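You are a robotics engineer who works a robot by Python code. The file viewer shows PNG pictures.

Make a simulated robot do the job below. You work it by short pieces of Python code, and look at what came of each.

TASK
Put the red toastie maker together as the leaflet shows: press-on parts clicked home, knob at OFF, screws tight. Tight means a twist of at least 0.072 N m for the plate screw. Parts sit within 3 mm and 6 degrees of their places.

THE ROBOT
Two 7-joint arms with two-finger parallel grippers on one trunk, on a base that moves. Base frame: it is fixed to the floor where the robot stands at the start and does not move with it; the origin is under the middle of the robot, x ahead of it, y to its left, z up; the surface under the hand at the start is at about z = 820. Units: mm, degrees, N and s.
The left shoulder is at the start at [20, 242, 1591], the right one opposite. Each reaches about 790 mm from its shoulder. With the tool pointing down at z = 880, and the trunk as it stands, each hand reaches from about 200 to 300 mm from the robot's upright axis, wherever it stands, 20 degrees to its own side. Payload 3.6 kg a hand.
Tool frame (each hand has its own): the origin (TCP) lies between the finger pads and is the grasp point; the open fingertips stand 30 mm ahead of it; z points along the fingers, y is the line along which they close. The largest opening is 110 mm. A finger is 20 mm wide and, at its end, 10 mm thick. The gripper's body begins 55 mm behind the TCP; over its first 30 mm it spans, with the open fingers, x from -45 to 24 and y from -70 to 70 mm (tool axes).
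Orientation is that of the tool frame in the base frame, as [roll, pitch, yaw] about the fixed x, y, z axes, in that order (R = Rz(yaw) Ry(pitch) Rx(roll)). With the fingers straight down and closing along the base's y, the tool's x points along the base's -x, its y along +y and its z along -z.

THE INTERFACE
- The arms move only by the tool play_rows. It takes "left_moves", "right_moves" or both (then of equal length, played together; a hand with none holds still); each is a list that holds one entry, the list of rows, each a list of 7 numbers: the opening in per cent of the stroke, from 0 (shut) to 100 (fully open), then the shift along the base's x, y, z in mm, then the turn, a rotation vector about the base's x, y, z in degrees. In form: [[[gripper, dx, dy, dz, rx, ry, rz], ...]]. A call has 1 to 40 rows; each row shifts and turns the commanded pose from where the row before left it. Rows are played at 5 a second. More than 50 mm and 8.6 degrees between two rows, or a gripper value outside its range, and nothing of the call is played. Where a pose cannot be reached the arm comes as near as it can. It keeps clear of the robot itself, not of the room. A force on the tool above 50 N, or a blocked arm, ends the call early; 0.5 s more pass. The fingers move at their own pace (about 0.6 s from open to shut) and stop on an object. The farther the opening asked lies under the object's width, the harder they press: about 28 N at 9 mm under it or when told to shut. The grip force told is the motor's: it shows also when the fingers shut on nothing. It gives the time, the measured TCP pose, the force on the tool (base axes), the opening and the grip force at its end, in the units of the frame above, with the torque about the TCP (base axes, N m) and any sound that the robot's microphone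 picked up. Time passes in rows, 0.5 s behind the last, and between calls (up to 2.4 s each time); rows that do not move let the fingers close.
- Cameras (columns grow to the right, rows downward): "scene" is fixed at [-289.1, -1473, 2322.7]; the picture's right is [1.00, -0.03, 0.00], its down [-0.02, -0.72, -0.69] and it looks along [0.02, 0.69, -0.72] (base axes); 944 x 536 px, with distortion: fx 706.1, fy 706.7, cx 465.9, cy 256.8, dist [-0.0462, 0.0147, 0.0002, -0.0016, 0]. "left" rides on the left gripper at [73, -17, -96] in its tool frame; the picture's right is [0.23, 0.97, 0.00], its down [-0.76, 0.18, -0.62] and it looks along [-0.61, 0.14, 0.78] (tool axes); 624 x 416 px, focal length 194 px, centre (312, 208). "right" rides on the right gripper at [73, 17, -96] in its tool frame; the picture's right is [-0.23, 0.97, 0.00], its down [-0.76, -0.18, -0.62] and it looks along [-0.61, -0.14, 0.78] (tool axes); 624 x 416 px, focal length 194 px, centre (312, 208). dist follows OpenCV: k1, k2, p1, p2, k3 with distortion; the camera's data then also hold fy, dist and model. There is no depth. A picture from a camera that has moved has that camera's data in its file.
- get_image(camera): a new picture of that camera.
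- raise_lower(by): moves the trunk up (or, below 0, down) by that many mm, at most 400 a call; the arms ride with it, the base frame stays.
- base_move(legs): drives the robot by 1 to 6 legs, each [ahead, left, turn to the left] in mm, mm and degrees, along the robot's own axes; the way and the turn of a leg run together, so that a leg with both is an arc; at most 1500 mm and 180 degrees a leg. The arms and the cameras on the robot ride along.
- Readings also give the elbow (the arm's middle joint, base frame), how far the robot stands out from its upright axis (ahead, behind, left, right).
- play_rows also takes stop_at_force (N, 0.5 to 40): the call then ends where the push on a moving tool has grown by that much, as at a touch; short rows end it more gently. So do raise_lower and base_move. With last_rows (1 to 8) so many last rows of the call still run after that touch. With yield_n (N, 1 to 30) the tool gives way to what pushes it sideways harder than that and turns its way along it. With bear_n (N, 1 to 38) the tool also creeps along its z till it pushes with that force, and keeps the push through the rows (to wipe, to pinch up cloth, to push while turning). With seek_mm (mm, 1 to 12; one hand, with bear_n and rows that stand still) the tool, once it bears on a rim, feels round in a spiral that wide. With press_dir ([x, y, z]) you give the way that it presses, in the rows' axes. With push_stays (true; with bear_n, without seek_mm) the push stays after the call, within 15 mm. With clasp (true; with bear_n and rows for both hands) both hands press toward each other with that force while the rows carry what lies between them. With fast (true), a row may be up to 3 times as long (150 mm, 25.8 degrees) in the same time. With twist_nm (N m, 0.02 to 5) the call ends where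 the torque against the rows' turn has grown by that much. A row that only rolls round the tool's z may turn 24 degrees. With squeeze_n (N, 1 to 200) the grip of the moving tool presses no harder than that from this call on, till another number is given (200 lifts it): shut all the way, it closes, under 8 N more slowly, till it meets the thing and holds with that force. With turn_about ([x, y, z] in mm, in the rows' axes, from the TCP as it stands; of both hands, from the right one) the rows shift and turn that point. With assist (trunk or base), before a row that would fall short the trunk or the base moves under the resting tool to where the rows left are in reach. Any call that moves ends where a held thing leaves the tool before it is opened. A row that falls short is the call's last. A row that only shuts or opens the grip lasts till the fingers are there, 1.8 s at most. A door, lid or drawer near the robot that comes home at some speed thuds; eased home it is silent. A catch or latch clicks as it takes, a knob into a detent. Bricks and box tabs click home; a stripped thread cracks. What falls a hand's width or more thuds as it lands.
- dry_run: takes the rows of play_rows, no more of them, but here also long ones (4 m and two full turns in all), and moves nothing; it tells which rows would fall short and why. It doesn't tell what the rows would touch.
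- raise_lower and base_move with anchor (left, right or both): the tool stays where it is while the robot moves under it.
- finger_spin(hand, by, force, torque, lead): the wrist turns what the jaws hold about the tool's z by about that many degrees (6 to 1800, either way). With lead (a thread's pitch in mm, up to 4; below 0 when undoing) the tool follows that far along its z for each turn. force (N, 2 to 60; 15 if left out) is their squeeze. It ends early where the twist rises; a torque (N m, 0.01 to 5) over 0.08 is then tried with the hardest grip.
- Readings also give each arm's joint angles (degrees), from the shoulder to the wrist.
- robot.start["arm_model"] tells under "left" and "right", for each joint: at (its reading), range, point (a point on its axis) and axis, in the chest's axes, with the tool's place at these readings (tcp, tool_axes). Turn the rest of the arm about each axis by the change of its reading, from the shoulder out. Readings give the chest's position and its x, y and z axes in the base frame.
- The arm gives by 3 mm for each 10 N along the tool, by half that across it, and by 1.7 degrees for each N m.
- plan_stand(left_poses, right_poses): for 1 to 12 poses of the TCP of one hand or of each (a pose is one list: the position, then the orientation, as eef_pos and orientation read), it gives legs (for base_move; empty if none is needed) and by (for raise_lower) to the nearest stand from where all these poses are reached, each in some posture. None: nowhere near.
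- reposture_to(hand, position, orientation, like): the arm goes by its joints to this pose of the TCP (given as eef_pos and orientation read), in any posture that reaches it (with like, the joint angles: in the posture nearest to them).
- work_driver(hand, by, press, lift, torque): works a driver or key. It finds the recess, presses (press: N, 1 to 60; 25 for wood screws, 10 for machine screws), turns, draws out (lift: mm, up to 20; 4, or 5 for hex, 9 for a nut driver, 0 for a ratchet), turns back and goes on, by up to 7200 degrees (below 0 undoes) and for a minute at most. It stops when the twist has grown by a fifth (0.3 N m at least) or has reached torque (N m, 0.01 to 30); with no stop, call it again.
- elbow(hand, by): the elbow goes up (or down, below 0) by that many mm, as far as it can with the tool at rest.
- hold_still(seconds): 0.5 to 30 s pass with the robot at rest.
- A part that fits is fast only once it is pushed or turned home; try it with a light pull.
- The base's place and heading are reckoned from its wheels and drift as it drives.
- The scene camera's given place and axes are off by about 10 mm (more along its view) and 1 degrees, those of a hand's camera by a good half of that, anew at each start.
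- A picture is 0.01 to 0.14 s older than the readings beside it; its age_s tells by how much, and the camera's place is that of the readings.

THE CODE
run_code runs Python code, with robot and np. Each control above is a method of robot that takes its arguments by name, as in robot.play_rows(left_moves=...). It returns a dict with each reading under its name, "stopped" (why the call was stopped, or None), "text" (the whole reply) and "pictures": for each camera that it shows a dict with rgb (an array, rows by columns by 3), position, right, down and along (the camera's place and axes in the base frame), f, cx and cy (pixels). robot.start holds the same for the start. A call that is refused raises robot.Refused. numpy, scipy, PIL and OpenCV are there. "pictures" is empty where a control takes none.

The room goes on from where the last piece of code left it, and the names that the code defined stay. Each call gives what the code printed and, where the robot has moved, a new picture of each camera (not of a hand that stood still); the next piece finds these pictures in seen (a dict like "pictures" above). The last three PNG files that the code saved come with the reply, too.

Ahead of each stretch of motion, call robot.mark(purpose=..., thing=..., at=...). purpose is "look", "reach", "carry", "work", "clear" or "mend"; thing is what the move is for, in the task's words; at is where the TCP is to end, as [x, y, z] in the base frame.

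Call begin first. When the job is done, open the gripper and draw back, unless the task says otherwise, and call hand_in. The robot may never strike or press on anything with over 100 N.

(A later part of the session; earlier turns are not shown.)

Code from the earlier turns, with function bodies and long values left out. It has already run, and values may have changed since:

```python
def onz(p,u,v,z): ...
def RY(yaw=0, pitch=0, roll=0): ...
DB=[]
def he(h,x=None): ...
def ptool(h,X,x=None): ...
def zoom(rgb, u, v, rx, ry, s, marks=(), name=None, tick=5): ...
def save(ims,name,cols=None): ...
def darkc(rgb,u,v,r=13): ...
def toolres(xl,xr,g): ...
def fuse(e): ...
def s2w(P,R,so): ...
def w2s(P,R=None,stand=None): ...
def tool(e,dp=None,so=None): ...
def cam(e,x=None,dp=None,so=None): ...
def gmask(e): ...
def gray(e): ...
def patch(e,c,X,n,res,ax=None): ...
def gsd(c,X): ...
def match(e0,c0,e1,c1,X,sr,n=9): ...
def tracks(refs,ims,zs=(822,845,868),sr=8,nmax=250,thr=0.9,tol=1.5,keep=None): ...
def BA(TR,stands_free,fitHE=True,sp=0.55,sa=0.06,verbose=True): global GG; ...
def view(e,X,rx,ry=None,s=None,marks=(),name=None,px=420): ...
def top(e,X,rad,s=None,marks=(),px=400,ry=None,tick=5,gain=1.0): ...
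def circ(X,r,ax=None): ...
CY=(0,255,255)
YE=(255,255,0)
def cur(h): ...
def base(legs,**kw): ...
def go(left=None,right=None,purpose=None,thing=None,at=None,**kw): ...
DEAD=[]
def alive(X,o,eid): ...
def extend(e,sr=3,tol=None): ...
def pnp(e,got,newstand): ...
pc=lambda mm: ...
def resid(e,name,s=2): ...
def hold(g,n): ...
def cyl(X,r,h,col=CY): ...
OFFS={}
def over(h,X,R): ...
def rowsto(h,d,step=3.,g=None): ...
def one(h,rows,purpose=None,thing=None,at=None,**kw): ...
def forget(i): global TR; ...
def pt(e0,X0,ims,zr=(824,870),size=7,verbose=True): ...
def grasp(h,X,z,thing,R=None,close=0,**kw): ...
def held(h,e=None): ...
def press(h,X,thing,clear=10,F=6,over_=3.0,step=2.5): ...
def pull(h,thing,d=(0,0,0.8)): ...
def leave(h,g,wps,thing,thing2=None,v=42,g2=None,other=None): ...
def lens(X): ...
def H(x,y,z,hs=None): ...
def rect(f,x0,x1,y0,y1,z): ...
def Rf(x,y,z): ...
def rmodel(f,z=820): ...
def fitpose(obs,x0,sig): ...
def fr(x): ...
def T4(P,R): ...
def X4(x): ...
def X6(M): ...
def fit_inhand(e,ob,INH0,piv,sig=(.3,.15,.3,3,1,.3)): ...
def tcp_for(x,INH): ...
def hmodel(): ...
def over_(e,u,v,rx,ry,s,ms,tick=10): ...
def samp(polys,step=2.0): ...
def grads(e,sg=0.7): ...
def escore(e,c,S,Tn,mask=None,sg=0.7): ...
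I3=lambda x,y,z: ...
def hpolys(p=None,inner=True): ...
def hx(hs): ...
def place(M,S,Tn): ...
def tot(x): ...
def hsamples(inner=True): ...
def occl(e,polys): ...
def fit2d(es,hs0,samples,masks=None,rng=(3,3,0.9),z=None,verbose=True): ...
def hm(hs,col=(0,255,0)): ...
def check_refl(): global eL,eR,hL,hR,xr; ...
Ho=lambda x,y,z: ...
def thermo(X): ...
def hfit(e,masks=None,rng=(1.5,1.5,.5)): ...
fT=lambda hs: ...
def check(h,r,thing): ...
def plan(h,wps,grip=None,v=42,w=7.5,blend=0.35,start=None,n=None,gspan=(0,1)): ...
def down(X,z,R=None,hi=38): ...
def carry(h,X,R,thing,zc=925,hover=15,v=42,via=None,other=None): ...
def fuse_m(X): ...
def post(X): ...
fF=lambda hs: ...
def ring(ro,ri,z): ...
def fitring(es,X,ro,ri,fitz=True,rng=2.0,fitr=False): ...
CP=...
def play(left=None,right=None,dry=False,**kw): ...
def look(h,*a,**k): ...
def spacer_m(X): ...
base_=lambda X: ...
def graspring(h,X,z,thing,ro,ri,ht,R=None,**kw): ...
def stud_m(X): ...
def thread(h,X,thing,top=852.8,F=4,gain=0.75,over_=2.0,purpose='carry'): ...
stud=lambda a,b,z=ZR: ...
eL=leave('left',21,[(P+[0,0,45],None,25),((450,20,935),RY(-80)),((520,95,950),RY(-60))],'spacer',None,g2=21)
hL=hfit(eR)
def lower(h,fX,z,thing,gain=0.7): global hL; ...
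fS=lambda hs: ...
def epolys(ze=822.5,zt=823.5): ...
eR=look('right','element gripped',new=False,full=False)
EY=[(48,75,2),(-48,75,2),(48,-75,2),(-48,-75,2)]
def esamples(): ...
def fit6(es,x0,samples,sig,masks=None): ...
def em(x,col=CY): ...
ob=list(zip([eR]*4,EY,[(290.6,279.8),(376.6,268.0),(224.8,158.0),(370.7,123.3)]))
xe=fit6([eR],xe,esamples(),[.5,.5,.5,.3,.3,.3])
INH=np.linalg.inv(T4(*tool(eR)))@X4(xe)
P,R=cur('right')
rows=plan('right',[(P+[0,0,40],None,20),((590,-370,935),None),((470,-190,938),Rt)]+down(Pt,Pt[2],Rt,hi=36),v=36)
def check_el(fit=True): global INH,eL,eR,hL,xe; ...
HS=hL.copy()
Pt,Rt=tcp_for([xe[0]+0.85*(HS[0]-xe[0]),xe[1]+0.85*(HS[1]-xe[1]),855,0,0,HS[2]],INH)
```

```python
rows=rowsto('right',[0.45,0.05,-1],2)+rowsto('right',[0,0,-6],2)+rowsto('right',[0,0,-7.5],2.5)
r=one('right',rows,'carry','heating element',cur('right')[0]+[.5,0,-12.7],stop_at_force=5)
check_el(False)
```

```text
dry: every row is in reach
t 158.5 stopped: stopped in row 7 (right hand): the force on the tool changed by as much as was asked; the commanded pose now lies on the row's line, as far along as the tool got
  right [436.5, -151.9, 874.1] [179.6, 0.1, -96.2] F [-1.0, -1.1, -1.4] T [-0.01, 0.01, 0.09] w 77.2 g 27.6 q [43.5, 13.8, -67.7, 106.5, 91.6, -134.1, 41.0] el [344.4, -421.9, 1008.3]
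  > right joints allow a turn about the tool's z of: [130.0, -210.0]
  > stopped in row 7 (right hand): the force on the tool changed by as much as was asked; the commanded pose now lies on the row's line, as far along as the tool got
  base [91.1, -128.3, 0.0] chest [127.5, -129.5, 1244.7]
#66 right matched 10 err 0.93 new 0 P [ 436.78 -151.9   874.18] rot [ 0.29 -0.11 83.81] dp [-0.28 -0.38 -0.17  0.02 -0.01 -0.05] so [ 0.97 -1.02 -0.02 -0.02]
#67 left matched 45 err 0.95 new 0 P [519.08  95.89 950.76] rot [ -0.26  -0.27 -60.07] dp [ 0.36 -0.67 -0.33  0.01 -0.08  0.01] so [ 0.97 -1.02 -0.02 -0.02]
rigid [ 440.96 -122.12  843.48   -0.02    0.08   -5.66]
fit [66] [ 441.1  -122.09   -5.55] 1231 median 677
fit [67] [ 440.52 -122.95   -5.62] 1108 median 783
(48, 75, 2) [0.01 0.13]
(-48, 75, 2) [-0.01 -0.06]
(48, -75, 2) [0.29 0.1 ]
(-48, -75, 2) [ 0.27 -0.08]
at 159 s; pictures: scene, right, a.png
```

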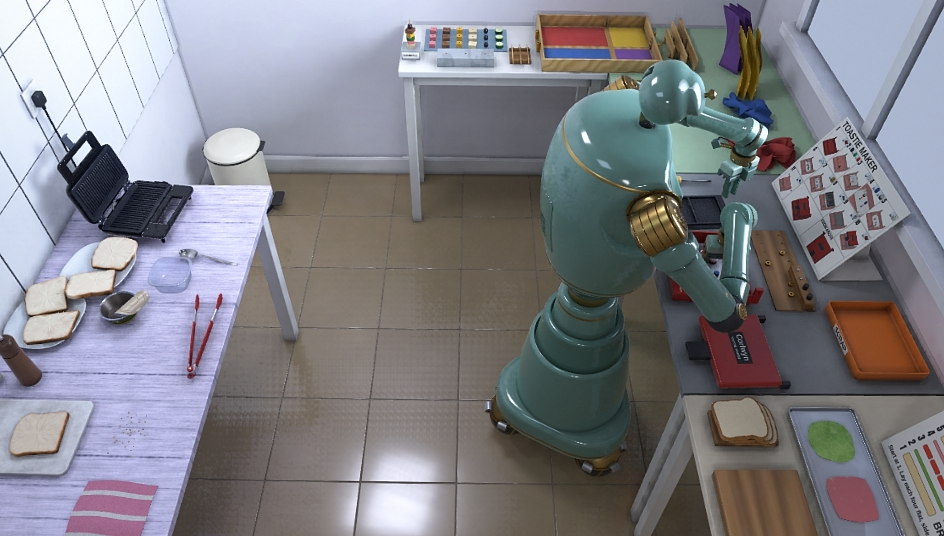

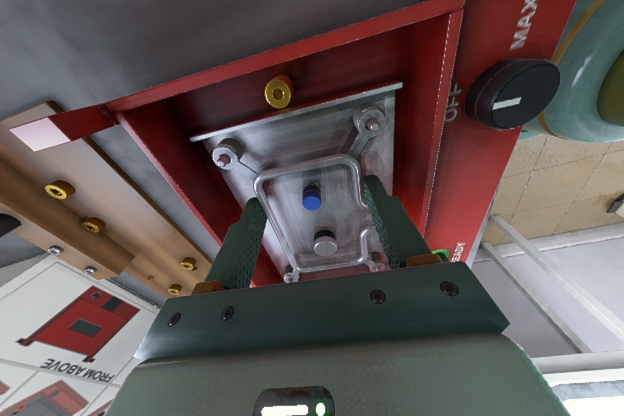

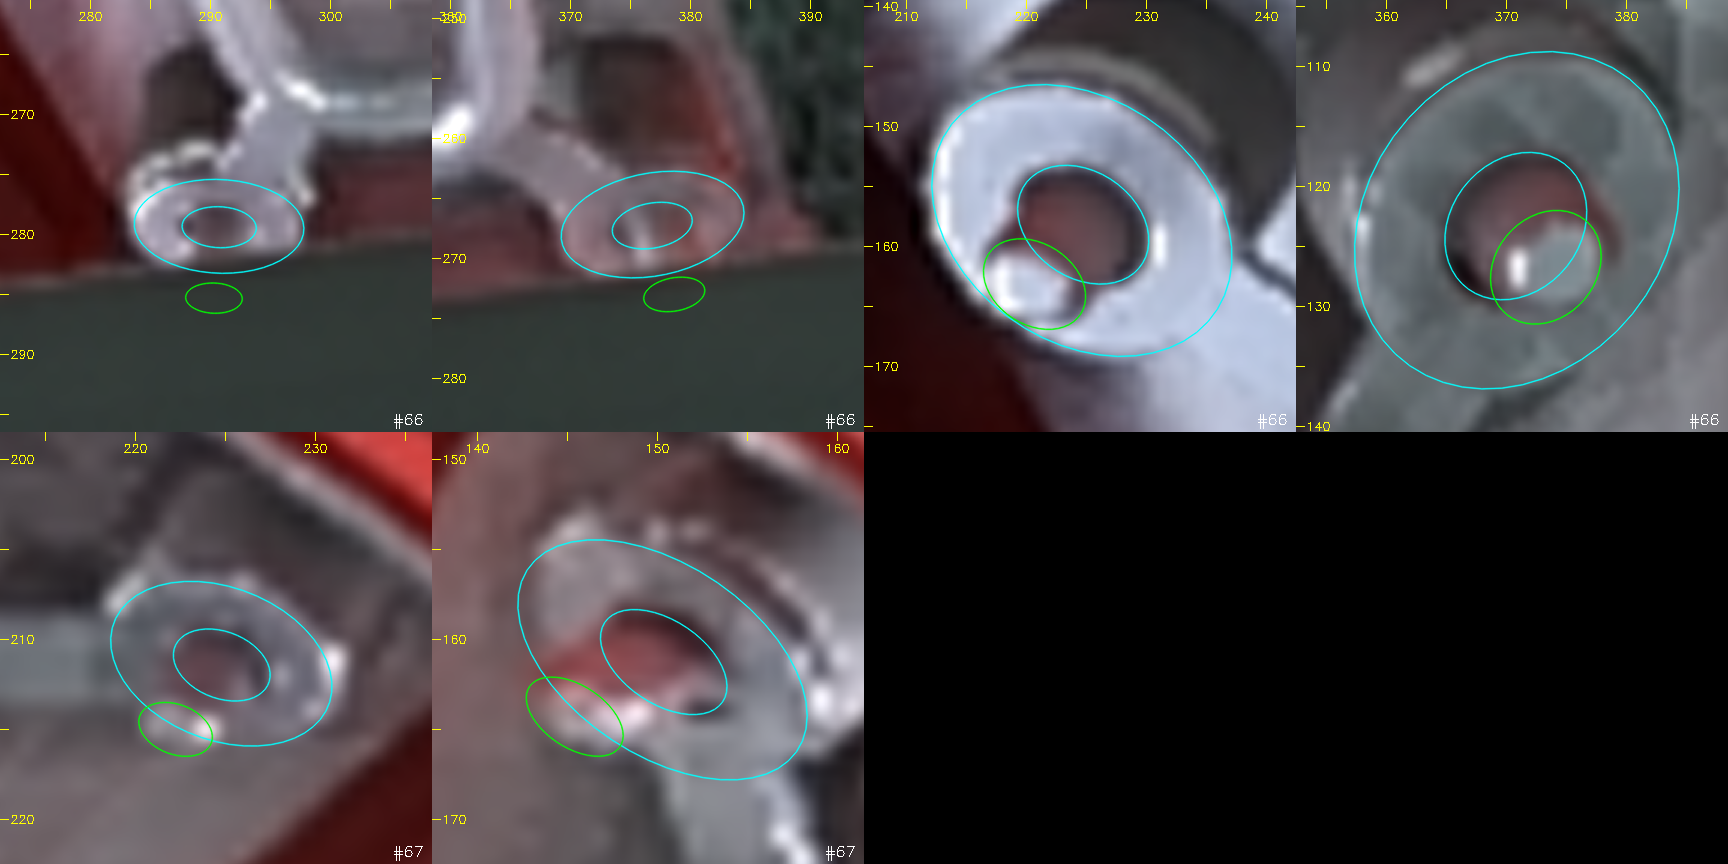

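```python
HS=np.array([441.1,-122.1,-5.55])
def cap_m(X): return [(circ(X,7),CY),(circ(X+[0,0,8.4],7),YE),(circ(X+[0,0,8.4],3.35),YE)]
C_=base_(CP[3]); P,R=cur('right')
eR=leave('right',85,[(P+[0,0,40],None,25),((500,-180,935),RY(55)),((600,-210,920),RY(8))]+down(C_,870,RY(0)),'heating element','cap',g2=21)
C_=base_(fitring([eR],CP[3],7,3.35,fitz=False))
save([view(eR,C_+[0,0,5],20,marks=cap_m(C_),px=500),top(eR,[660,-200,824.5],35,ry=60,px=900,marks=[(circ(base_(CP[2]),7),CY)])],'a.png')
print(resid(DB[51],'b.png'))
```

```text
dry: every row is in reach
t 163.3 stopped: None
  right [635.5, -214.6, 868.4] [-179.9, -0.1, 179.8] F [-0.1, -0.7, -0.3] T [0.02, 0.02, -0.02] w 20.9 g 0.1 q [59.0, 8.4, -57.8, 61.9, 83.1, -112.3, 78.9] el [407.8, -391.2, 1070.5]
  > right joints allow a turn about the tool's z of: [90.0, -250.0]
  base [91.1, -128.3, 0.0] chest [127.7, -130.0, 1244.1]
#68 right matched 39 err 0.37 new 1 P [ 635.96 -216.91  867.82] rot [-0.12  0.05 -0.19] dp [-0.17 -0.69 -0.11 -0.03  0.01 -0.03] so [ 0.93 -1.03 -0.01 -0.03]
ring [ 634.94 -218.21  832.85    7.      3.35] 323
[0.09 0.13 0.2  0.34]
at 163 s; pictures: scene, right, a.png, b.png
```

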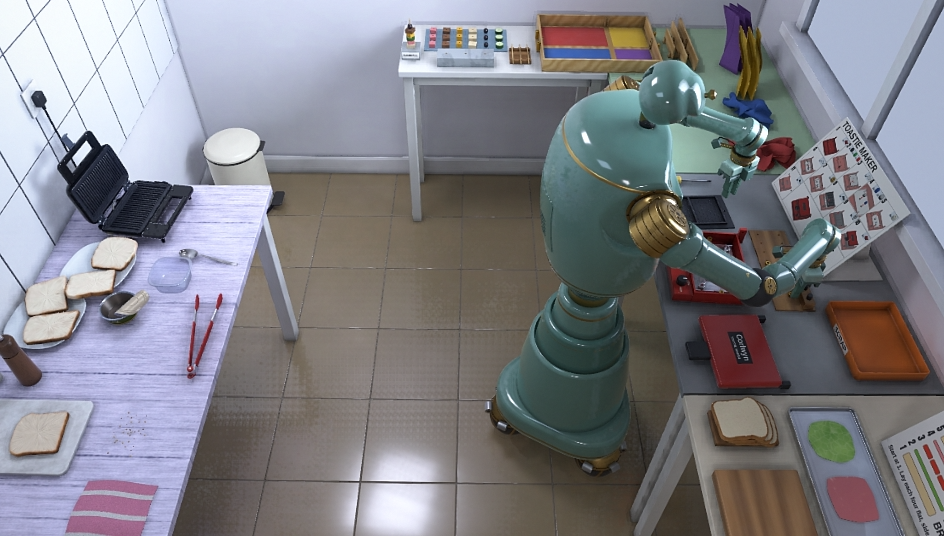

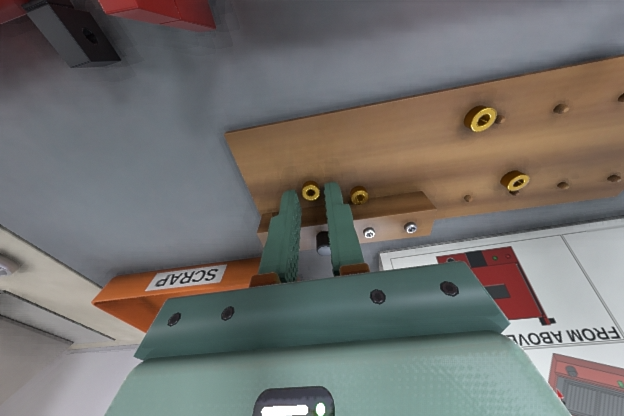

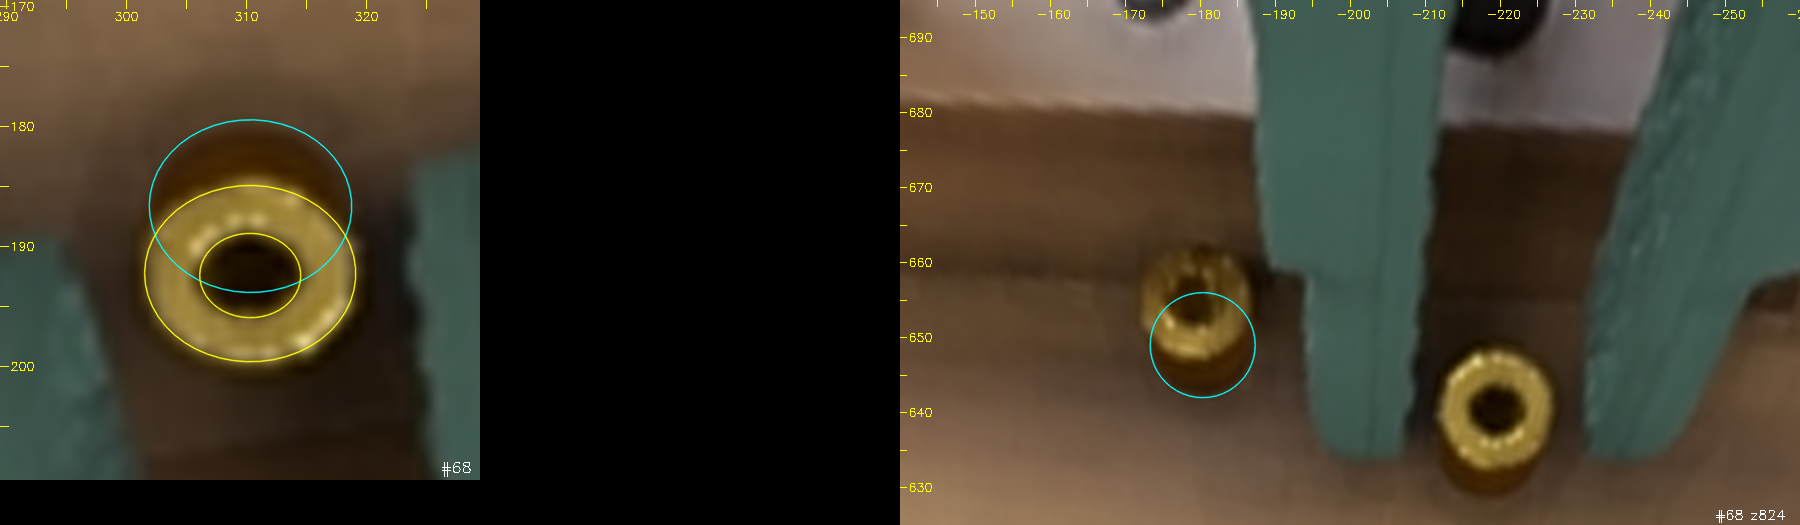

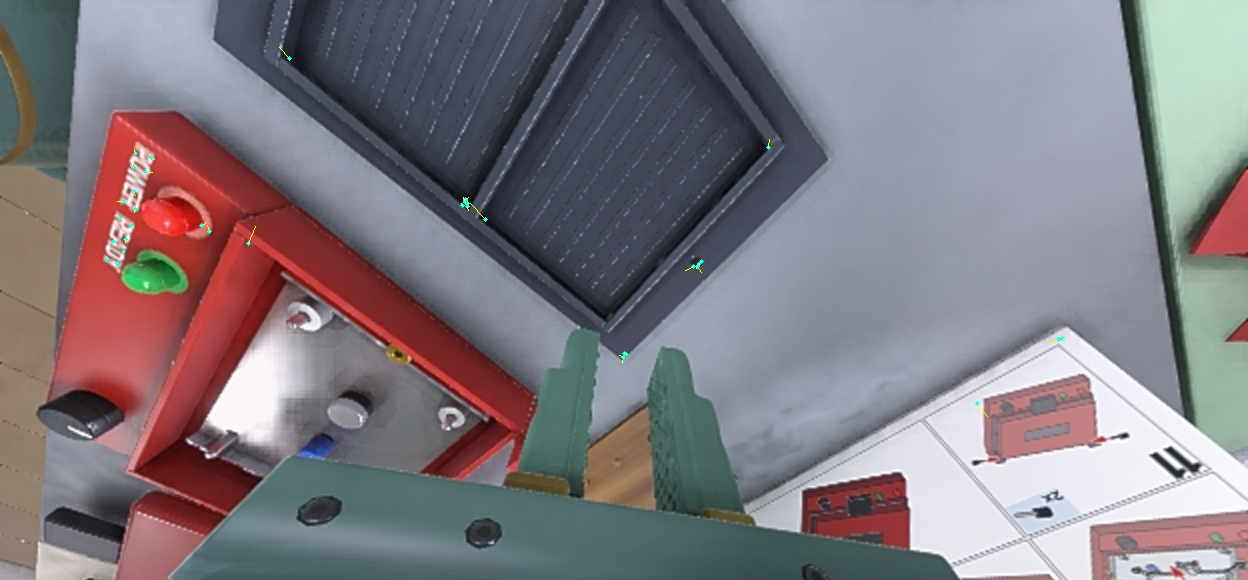

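```python
def graspring(h,X,z,thing,ro,ri,ht,R=None,off=(0,0),**kw):
    X=np.array(X,float); e=grasp(h,X+[off[0],off[1],0],z,thing,R,**kw); P,Rm=tool(e)
    o=Rm.T@(X-P); o[1]=0
    Y=fitring([e],P+Rm@o+[0,0,ht],ro,ri,fitz=False,rng=1.5)
    OFFS[h]=Rm.T@(Y-[0,0,ht]-P); print('in hand',OFFS[h].round(2)); return e
ZC=844.5
eR=graspring('right',C_,857.2,'cap',7,3.35,8.4,off=(1.5,0))
im1=view(eR,C_+[0,0,5],22,marks=cap_m(held('right')),px=560)
fS=stud(1,-1,ZC)
eR=carry('right',fS(HS),RY(0),'cap',zc=918,hover=21)
hL=hfit(eR); print((fS(hL)-held('right')).round(2))
def stud_m(X): return [(circ([X[0],X[1],844.5],2.6),(0,255,0)),(circ([X[0],X[1],852.5],2.6),(0,255,0))]
save([im1,view(eR,fS(hL)+[0,0,14],24,marks=cap_m(held('right'))+stud_m(fS(hL)),px=560)],'a.png')
```

```text
dry: every row is in reach
t 164.8 stopped: None
  right [637.5, -216.3, 858.3] [-179.9, -0.2, 179.8] F [0.1, -0.2, 0.4] T [0.02, 0.01, 0.03] w 12.3 g 27.9 q [58.7, 7.7, -57.9, 59.5, 81.4, -109.9, 76.5] el [403.3, -389.9, 1068.7]
  > right joints allow a turn about the tool's z of: [100.0, -240.0]
  base [91.1, -128.3, 0.0] chest [127.6, -130.0, 1244.1]
#69 right matched 37 err 0.19 new 0 P [ 637.94 -218.02  857.34] rot [-0.12  0.11 -0.17] dp [-0.54 -0.7  -0.21 -0.01  0.01 -0.05] so [ 0.94 -1.03 -0.01 -0.03]
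offset [ 1.43 -0.12 32.84]
ring [ 635.06 -218.5   832.9     7.      3.35] 97
in hand [ 2.81 -0.42 32.84]
dry: every row is in reach
t 167.3 stopped: None
  right [483.3, -200.4, 899.1] [-179.9, -0.2, 179.8] F [-0.5, 0.2, 1.0] T [0.01, 0.02, -0.03] w 12.2 g 28.0 q [51.9, 22.0, -67.3, 106.2, 97.8, -128.7, 117.9] el [368.0, -460.1, 1041.8]
  > right joints allow a turn about the tool's z of: [50.0, -290.0]
  base [91.1, -128.3, 0.0] chest [128.3, -129.4, 1244.7]
#70 right matched 91 err 0.16 new 8 P [ 483.55 -201.38  899.02] rot [-0.12  0.13 -0.09] dp [-0.12 -0.42 -0.08 -0.02 -0.01  0.05] so [ 0.95 -1.04  0.02 -0.03]
held at [ 480.66 -201.86  866.18] to go [  0.96   0.47 -21.68]
fit [70] [ 441.58 -122.03   -5.37] 1933 median 1262
[  1.69   0.67 -21.68]
at 167 s; pictures: scene, right, a.png
```

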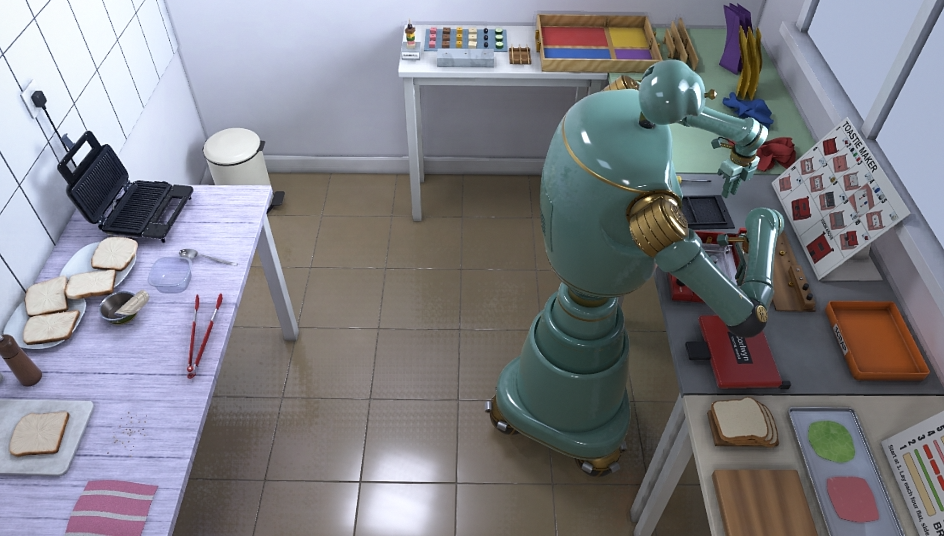

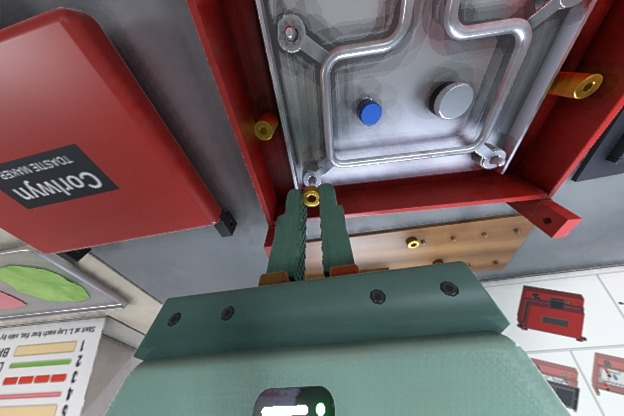

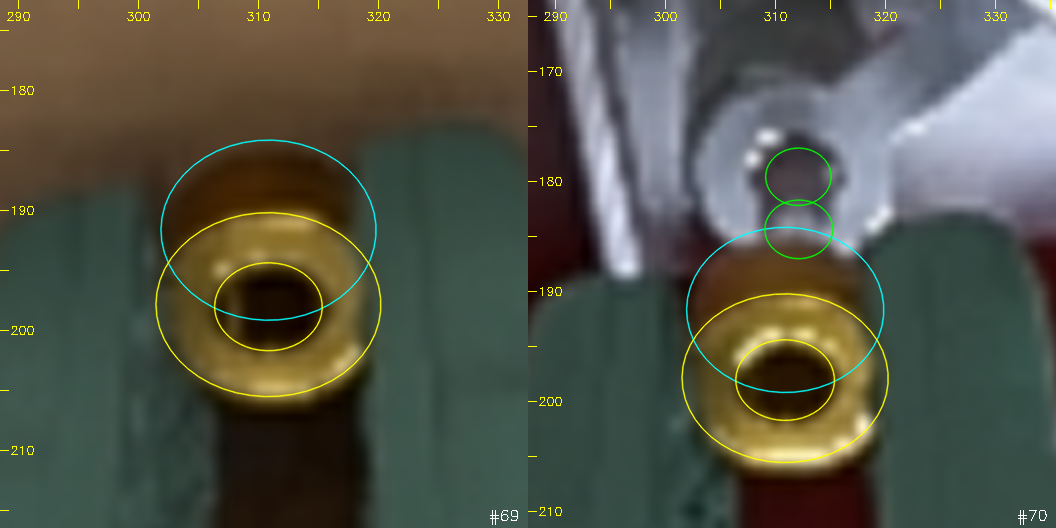

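```python
OFFS['right'][0]-=0.3
def press(h,X,thing,clear=10,F=6,over_=3.0,step=2.5,gain=0.85):
    X=np.array(X,float); d=X-held(h); z1=min(-0.3,d[2]+clear)
    rows=rowsto(h,[gain*d[0],gain*d[1],z1],5)+rowsto(h,[0,0,d[2]-z1-over_],step)
    r=one(h,rows,'work',thing,cur(h)[0]+d,stop_at_force=F)
    print('seat error',(held(h)-X).round(1)); return r
eR=lower('right',fS,855,'cap')
r=press('right',fS(hL),'cap',clear=9.3,F=10,over_=3.5)
check('right',r,'cap');
```

```text
dry: every row is in reach
#71 right matched 81 err 0.23 new 0 P [ 485.53 -201.46  888.02] rot [-0.18  0.09 -0.11] dp [ 0.71  0.45 -0.07 -0.07  0.01  0.1 ] so [ 0.95 -1.04  0.02 -0.03]
fit [71] [ 441.42 -122.66   -5.35] 1852 median 1324
to go [ -0.74   0.17 -10.68]
dry: every row is in reach
t 169.9 stopped: None
  right [482.8, -200.3, 876.3] [-179.9, 0.0, 179.8] F [1.0, -2.0, 9.1] T [-0.04, 0.11, 0.08] w 12.2 g 27.7 q [49.0, 21.2, -67.0, 103.6, 92.4, -125.5, 113.4] el [363.0, -463.1, 1034.7]
  > right joints allow a turn about the tool's z of: [60.0, -280.0]
  base [91.1, -128.3, 0.0] chest [125.5, -130.8, 1245.1]
seat error [-1. -0. -1.]
at 170 s; pictures: scene, right
```

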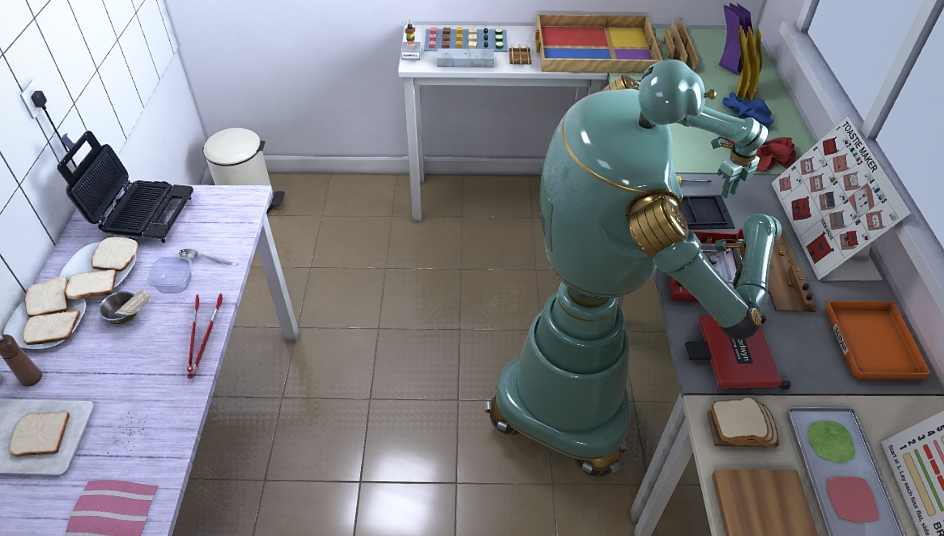

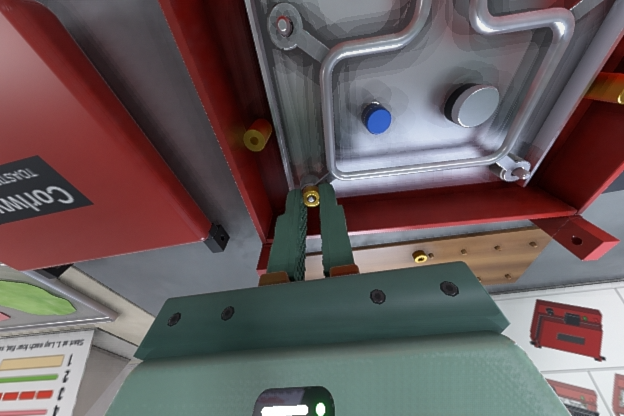

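```python
eP=eR
eR=look('right','cap pressed',new=False,full=False); hL=hfit(eR); print((held('right')-fS(hL)).round(2))
save([view(eP,held('right',eP)+[0,0,6],18,px=560),view(eR,held('right')+[0,0,6],18,px=560),view(eR,held('right')+[0,0,6],18,marks=cap_m(held('right'))+stud_m(fS(hL)),px=560)],'a.png')
```

```text
#72 right matched 48 err 0.26 new 0 P [ 484.71 -200.61  876.51] rot [-0.1  -0.04 -0.13] dp [ 0.78  0.11 -0.25  0.01  0.    0.01] so [ 0.95 -1.04  0.02 -0.03]
fit [72] [ 441.75 -122.06   -5.36] 1386 median 873
[-0.31  0.14 -0.83]
at 170 s; pictures: a.png
```

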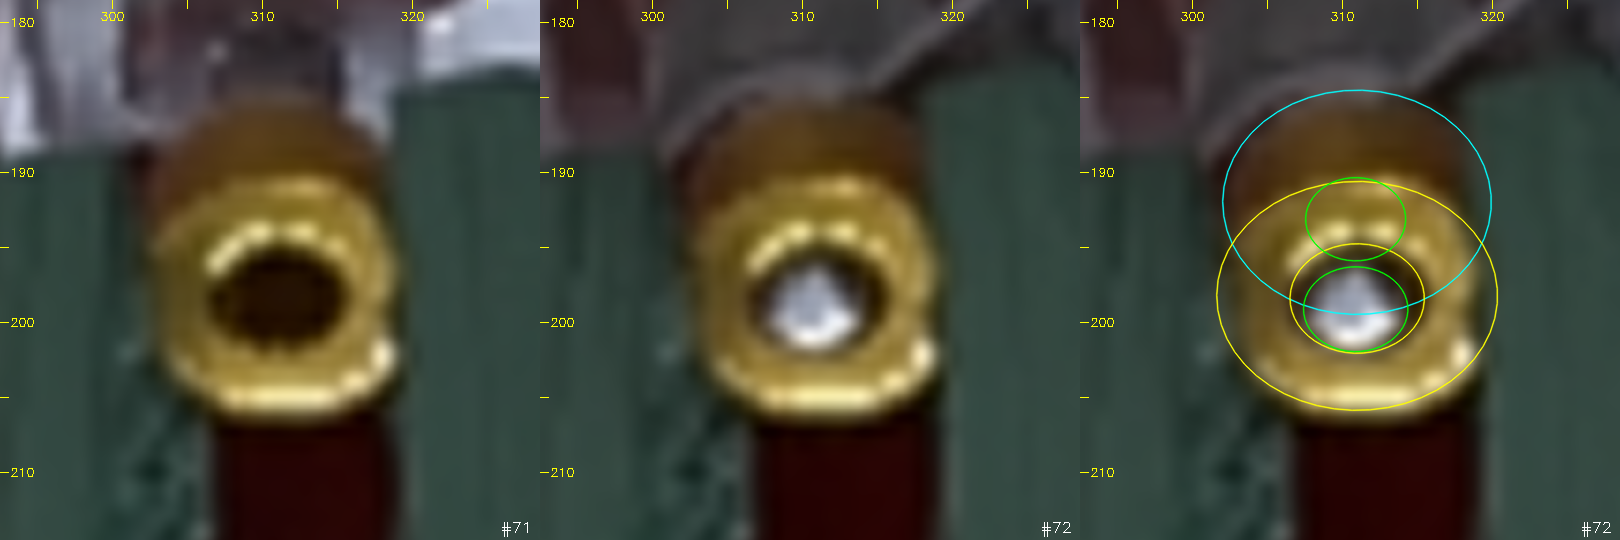

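```python
r=one('right',rowsto('right',[0,0,-4],1.0),'work','cap',cur('right')[0],stop_at_force=10)
fz=r['right_force'][2]
r=pull('right','cap',(0,0,1.0+max(0,fz)*0.3))
eR=look('right','cap pulled',new=False,full=False); hL=hfit(eR); print((held('right')-fS(hL)).round(2))
save([view(eR,held('right')+[0,0,6],18,px=560)],'a.png')
```

```text
dry: every row is in reach
t 171.0 stopped: None
  right [483.1, -200.6, 876.1] [-179.9, 0.0, 179.8] F [-1.7, -3.9, 17.0] T [-0.12, 0.11, -0.01] w 12.2 g 27.8 q [49.0, 21.2, -67.0, 103.4, 92.1, -125.3, 113.2] el [362.5, -457.8, 1030.3]
  > right joints allow a turn about the tool's z of: [60.0, -280.0]
  base [91.0, -128.3, 0.0] chest [126.7, -129.6, 1244.5]
pull [1.18, -1.48, -0.81] [482.4, -201.0, 877.0] []
#73 right matched 43 err 0.31 new 0 P [ 484.27 -200.76  876.78] rot [ 0.22 -0.12  0.43] dp [ 0.64 -0.27 -0.33  0.    0.    0.02] so [ 0.95 -1.04  0.02 -0.03]
fit [73] [ 441.92 -122.     -5.4 ] 1199 median 803
[-0.81  0.12 -0.56]
at 173 s; pictures: scene, a.png
```

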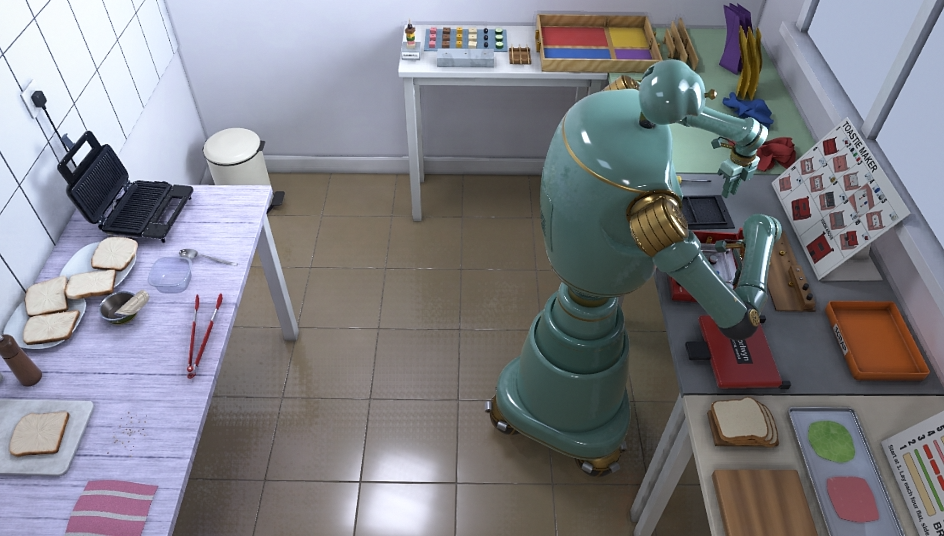

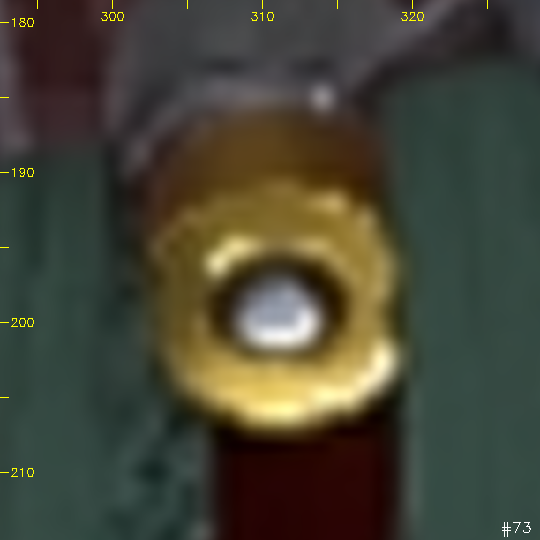

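```python
r=pull('right','cap',(0,0,1.5))
eR=look('right','cap pulled',new=False,full=False); hL=hfit(eR); print((held('right')-fS(hL)).round(2))
save([view(eR,held('right')+[0,0,6],18,px=560)],'a.png')
```

```text
pull [2.33, -0.23, -0.66] [483.1, -200.9, 877.9] []
#74 right matched 45 err 0.36 new 0 P [ 484.22 -201.05  878.09] rot [ 0.25 -0.12  0.41] dp [ 0.29  0.17  0.07 -0.02  0.01  0.02] so [ 0.95 -1.04  0.02 -0.03]
fit [74] [ 441.84 -122.07   -5.3 ] 1334 median 880
[-0.92 -0.16  0.74]
at 174 s; pictures: scene, a.png
```

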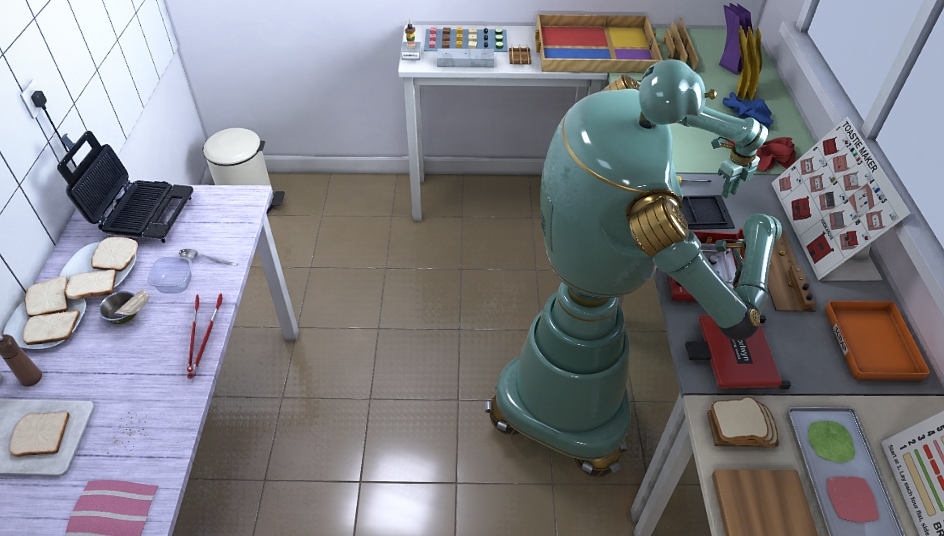

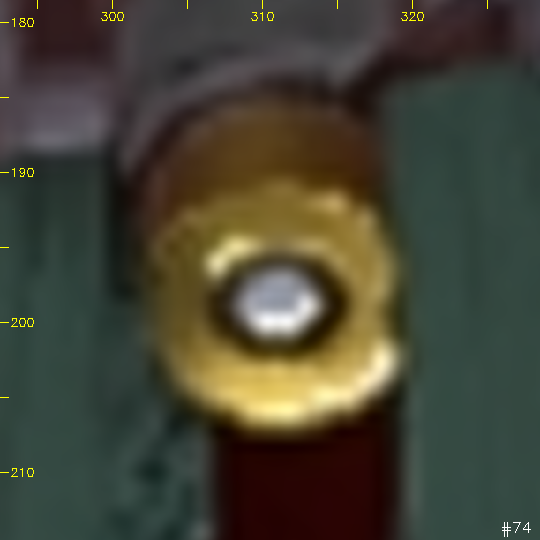

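```python
HS=np.array([441.7,-122.1,-5.37])
one('right',rowsto('right',[0.4,0,-1.5],2),'carry','cap',cur('right')[0]+[0,0,-1.5],quiet=True,nodry=True)
C_=base_(CP[2]); P,R=cur('right')
eR=leave('right',18,[(P+[0,0,35],None,25),((560,-192,918),RY(-2))]+down(C_+[-5,0,0],870,RY(-2)),'cap','cap',g2=21)
C_=base_(fitring([eR],CP[2],7,3.35,fitz=False))
save([view(eR,C_+[0,0,5],20,marks=cap_m(C_),px=500),top(eR,[655,-180,824.5],25,ry=40,px=800,marks=[(circ(C_,7),CY)])],'a.png')
```

```text
dry: every row is in reach
t 178.5 stopped: None
  right [643.5, -177.2, 870.1] [-179.9, 0.2, 177.8] F [-0.4, 0.0, 0.4] T [0.0, 0.0, 0.02] w 21.4 g 0.0 q [61.5, 1.2, -58.2, 53.0, 80.2, -109.6, 79.2] el [410.9, -352.3, 1079.3]
  > right joints allow a turn about the tool's z of: [90.0, -250.0]
  base [91.1, -128.3, 0.0] chest [128.2, -129.8, 1245.3]
#75 right matched 51 err 0.19 new 44 P [ 644.54 -178.83  870.21] rot [-0.22 -0.2  -2.15] dp [ 0.14 -0.27 -0.2  -0.08  0.   -0.01] so [ 1.05 -1.03  0.01 -0.01]
ring [ 648.6  -180.13  832.56    7.      3.35] 179
at 179 s; pictures: scene, right, a.png
```

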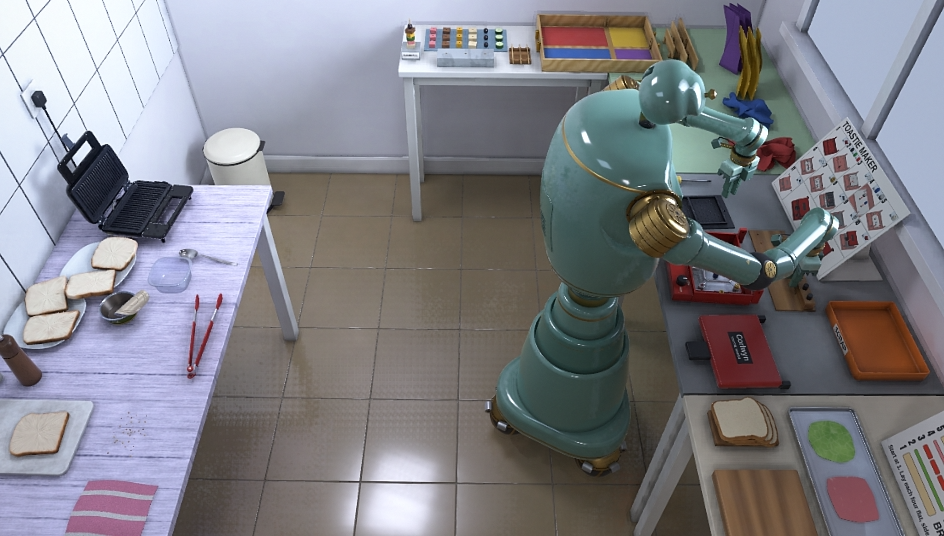

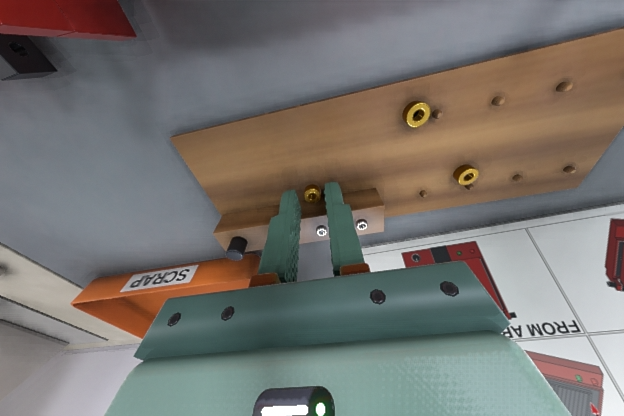

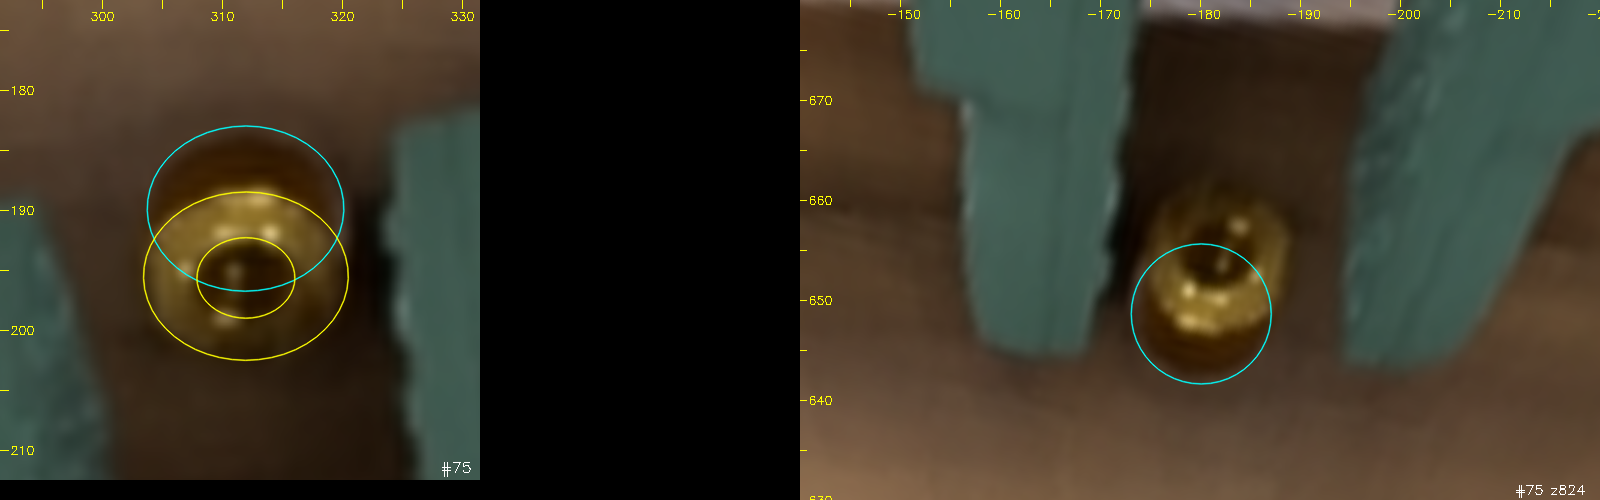

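```python
eR=graspring('right',C_,857.2,'cap',7,3.35,8.4,off=(-4.5,0))
im1=view(eR,C_+[0,0,5],22,marks=cap_m(held('right')),px=560)
fS=stud(-1,-1,ZC); P,R=cur('right')
eR=carry('right',fS(HS),RY(8),'cap',hover=21,via=[((600,-183,918),RY(0)),((410,-191,920),RY(8))])
hL=hfit(eR); print((fS(hL)-held('right')).round(2))
Y=fitring([eR],held('right')+[0,0,8.4],7,3.35,fitz=False,rng=1); print((Y-[0,0,8.4]-held('right')).round(2))
save([im1,view(eR,fS(hL)+[0,0,14],24,marks=cap_m(held('right'))+stud_m(fS(hL)),px=560)],'a.png')
```

```text
dry: every row is in reach
t 179.9 stopped: None
  right [641.3, -178.8, 856.2] [-179.8, 0.0, 178.1] F [-0.2, -0.4, -0.8] T [-0.05, -0.02, 0.02] w 13.0 g 27.5 q [60.7, 0.7, -58.6, 51.1, 78.5, -107.0, 77.0] el [410.0, -349.7, 1076.2]
  > right joints allow a turn about the tool's z of: [100.0, -250.0]
  base [91.1, -128.3, 0.0] chest [128.2, -129.8, 1245.3]
#76 right matched 81 err 0.18 new 0 P [ 642.76 -179.83  856.4 ] rot [-0.27 -0.05 -2.07] dp [ 0.32 -0.84  0.24 -0.03 -0.03 -0.16] so [ 1.05 -1.04  0.02 -0.02]
offset [-1.33 -0.1  31.9 ]
ring [ 648.63 -178.84  832.9     7.      3.35] 48
in hand [-5.81  1.35 31.9 ]
dry: every row is in reach
t 182.8 stopped: None
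  right [378.3, -193.5, 899.8] [179.9, 0.1, -172.4] F [-0.1, -0.7, -0.6] T [0.0, 0.0, -0.02] w 13.0 g 27.9 q [48.4, 24.6, -76.6, 124.8, 98.4, -133.4, 130.8] el [352.6, -474.7, 1032.0]
  > right joints allow a turn about the tool's z of: [40.0, -310.0]
  base [91.1, -128.3, 0.0] chest [128.3, -129.8, 1244.8]
#77 right matched 97 err 0.17 new 20 P [ 380.23 -193.69  899.33] rot [ 0.02 -0.08  7.7 ] dp [ 0.69  0.13 -0.35 -0.07  0.05  0.08] so [ 1.08 -1.04  0.   -0.01]
held at [ 385.85 -191.55  867.44] to go [  1.05  -0.73 -22.94]
fit [77] [ 441.45 -122.42   -5.39] 1877 median 1378
[  0.77  -1.03 -22.94]
ring [ 386.55 -192.68  875.84    7.      3.35] 67
[ 0.71 -1.12  0.  ]
at 183 s; pictures: scene, right, a.png
```

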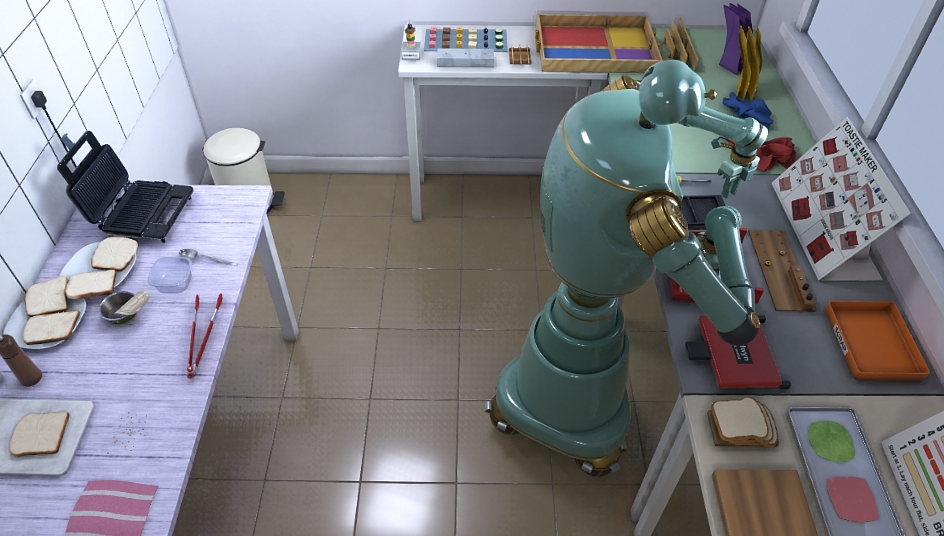

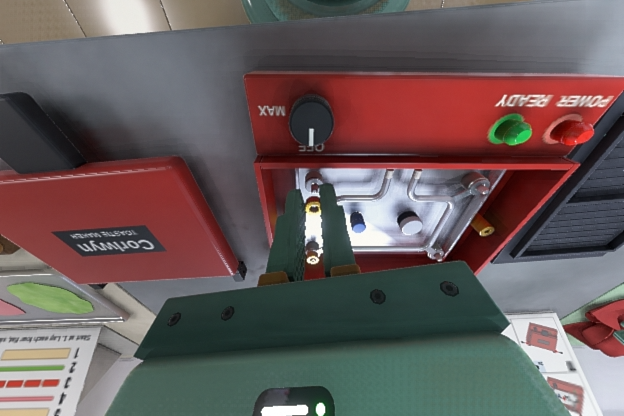

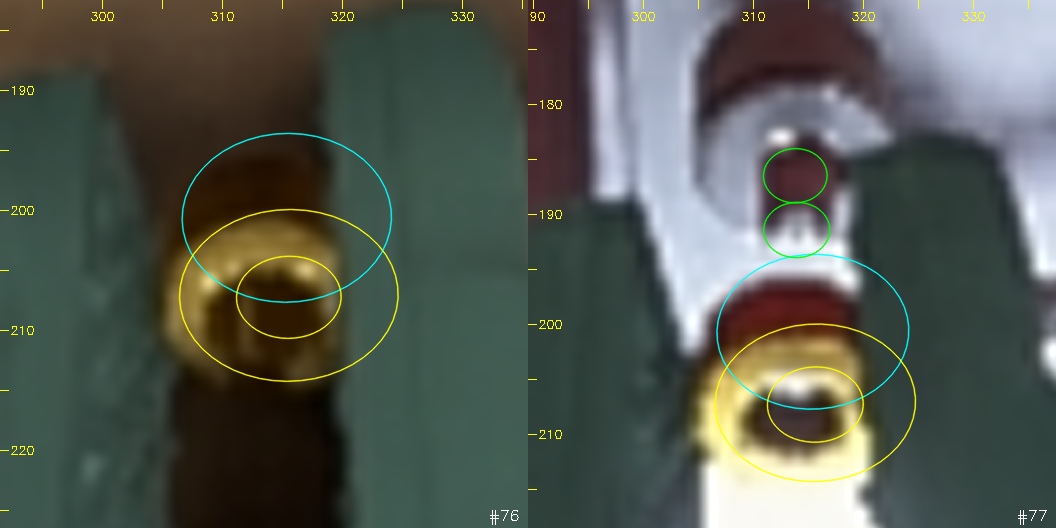

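```python
def sethand(h,e,uv,ht):
    P,Rm=tool(e); Y=onz(cam(e),*uv,held(h,e)[2]+ht); OFFS[h]=Rm.T@(Y-[0,0,ht]-P); print('in hand',OFFS[h].round(2))
sethand('right',eR,(313.6,208.6),8.4); print((fS(hL)-held('right')).round(2))
r=press('right',fS(hL),'cap',clear=10,F=8,over_=2.5,gain=0.8)
```

```text
in hand [-6.68 -0.43 31.9 ]
[ -0.34   0.62 -22.94]
dry: every row is in reach
t 184.7 stopped: None
  right [380.7, -192.6, 875.1] [179.9, 0.3, -172.3] F [0.2, -1.2, 6.9] T [-0.08, -0.02, -0.01] w 13.0 g 27.8 q [43.6, 24.3, -75.3, 121.9, 91.7, -131.3, 125.3] el [335.1, -471.6, 1016.9]
  > right joints allow a turn about the tool's z of: [40.0, -290.0]
  base [91.1, -128.3, 0.0] chest [127.9, -129.9, 1245.5]
seat error [ 2.  -0.5 -1.3]
at 185 s; pictures: scene, right
```

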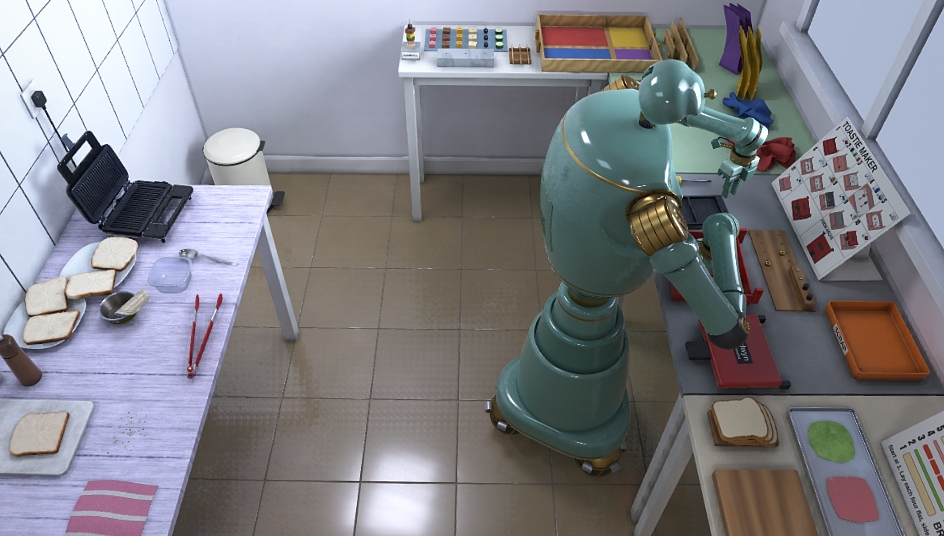

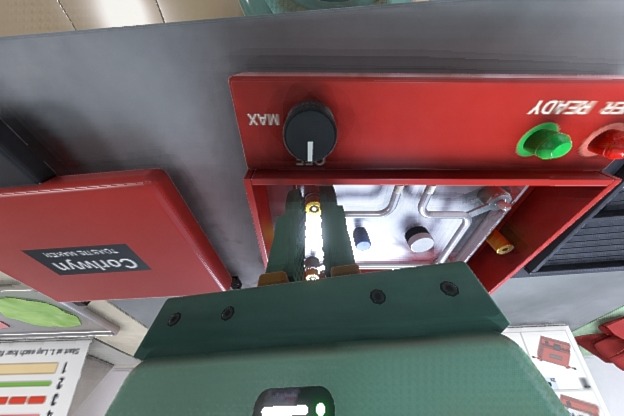

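```python
P,R=cur('right')
eR=leave('right',18,[(P+[0,0,35],None,25),((450,-270,940),RY(20)),((520,-345,955),RY(30))],'cap',None,g2=20)
hL=hfit(eR); HS=hL.copy()
C_=base_(CP[0])
one('left',plan('left',[((610,-20,930),RY(-20))]+down(C_+[1,0,0],870,RY(-8)),grip=pc(21)),'reach','cap',[C_[0],C_[1],857])
eL=look('left','cap hover')
C_=base_(fitring([eL],CP[0],7,3.35,fitz=False))
save([view(eL,C_+[0,0,5],24,marks=cap_m(C_),px=500),top(DB[44],[665,-60,824.5],25,px=500,marks=[(circ(C_,7),CY)]),top(DB[44],[606,-98,824.5],25,px=500,marks=[(circ(base_(CP[1]),7),CY)])],'a.png')
```

```text
dry: every row is in reach
t 188.3 stopped: None
  right [516.3, -344.5, 954.4] [-179.9, -0.3, -150.1] F [0.7, -0.4, -1.0] T [-0.03, 0.02, 0.0] w 19.8 g 0.0 q [50.9, 41.3, -51.7, 111.9, 111.0, -134.0, 75.1] el [337.0, -560.7, 1081.6]
  > right joints allow a turn about the tool's z of: [100.0, -260.0]
  base [91.1, -128.3, 0.0] chest [128.1, -130.0, 1245.5]
#78 right matched 101 err 0.25 new 38 P [ 517.5 -344.9  953.6] rot [-0.1   0.3  30.03] dp [-0.36 -0.4  -0.89 -0.   -0.01  0.08] so [ 1.07 -1.05 -0.02 -0.01]
fit [78] [ 441.45 -122.04   -5.37] 2428 median 1829
dry: every row is in reach
t 191.1 stopped: None
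  left [662.6, -59.1, 868.0] [179.8, 0.0, 171.8] F [0.7, -0.6, -0.4] T [0.01, -0.03, 0.0] w 21.0 g 0.1 q [64.3, 2.1, -60.3, 47.0, 81.7, -105.0, 62.8] el [420.4, 99.0, 1094.5]
  > left joints allow a turn about the tool's z of: [230.0, -110.0]
  base [91.1, -128.3, 0.0] chest [128.2, -130.2, 1245.8]
#79 left matched 88 err 0.26 new 24 P [663.51 -60.91 868.1 ] rot [ 0.2  -0.   -8.17] dp [-0.41 -0.27 -0.07 -0.02  0.03  0.03] so [ 1.07 -1.06 -0.03 -0.01]
ring [661.92 -60.17 832.94   7.     3.35] 328
at 191 s; pictures: scene, right, left, a.png
```

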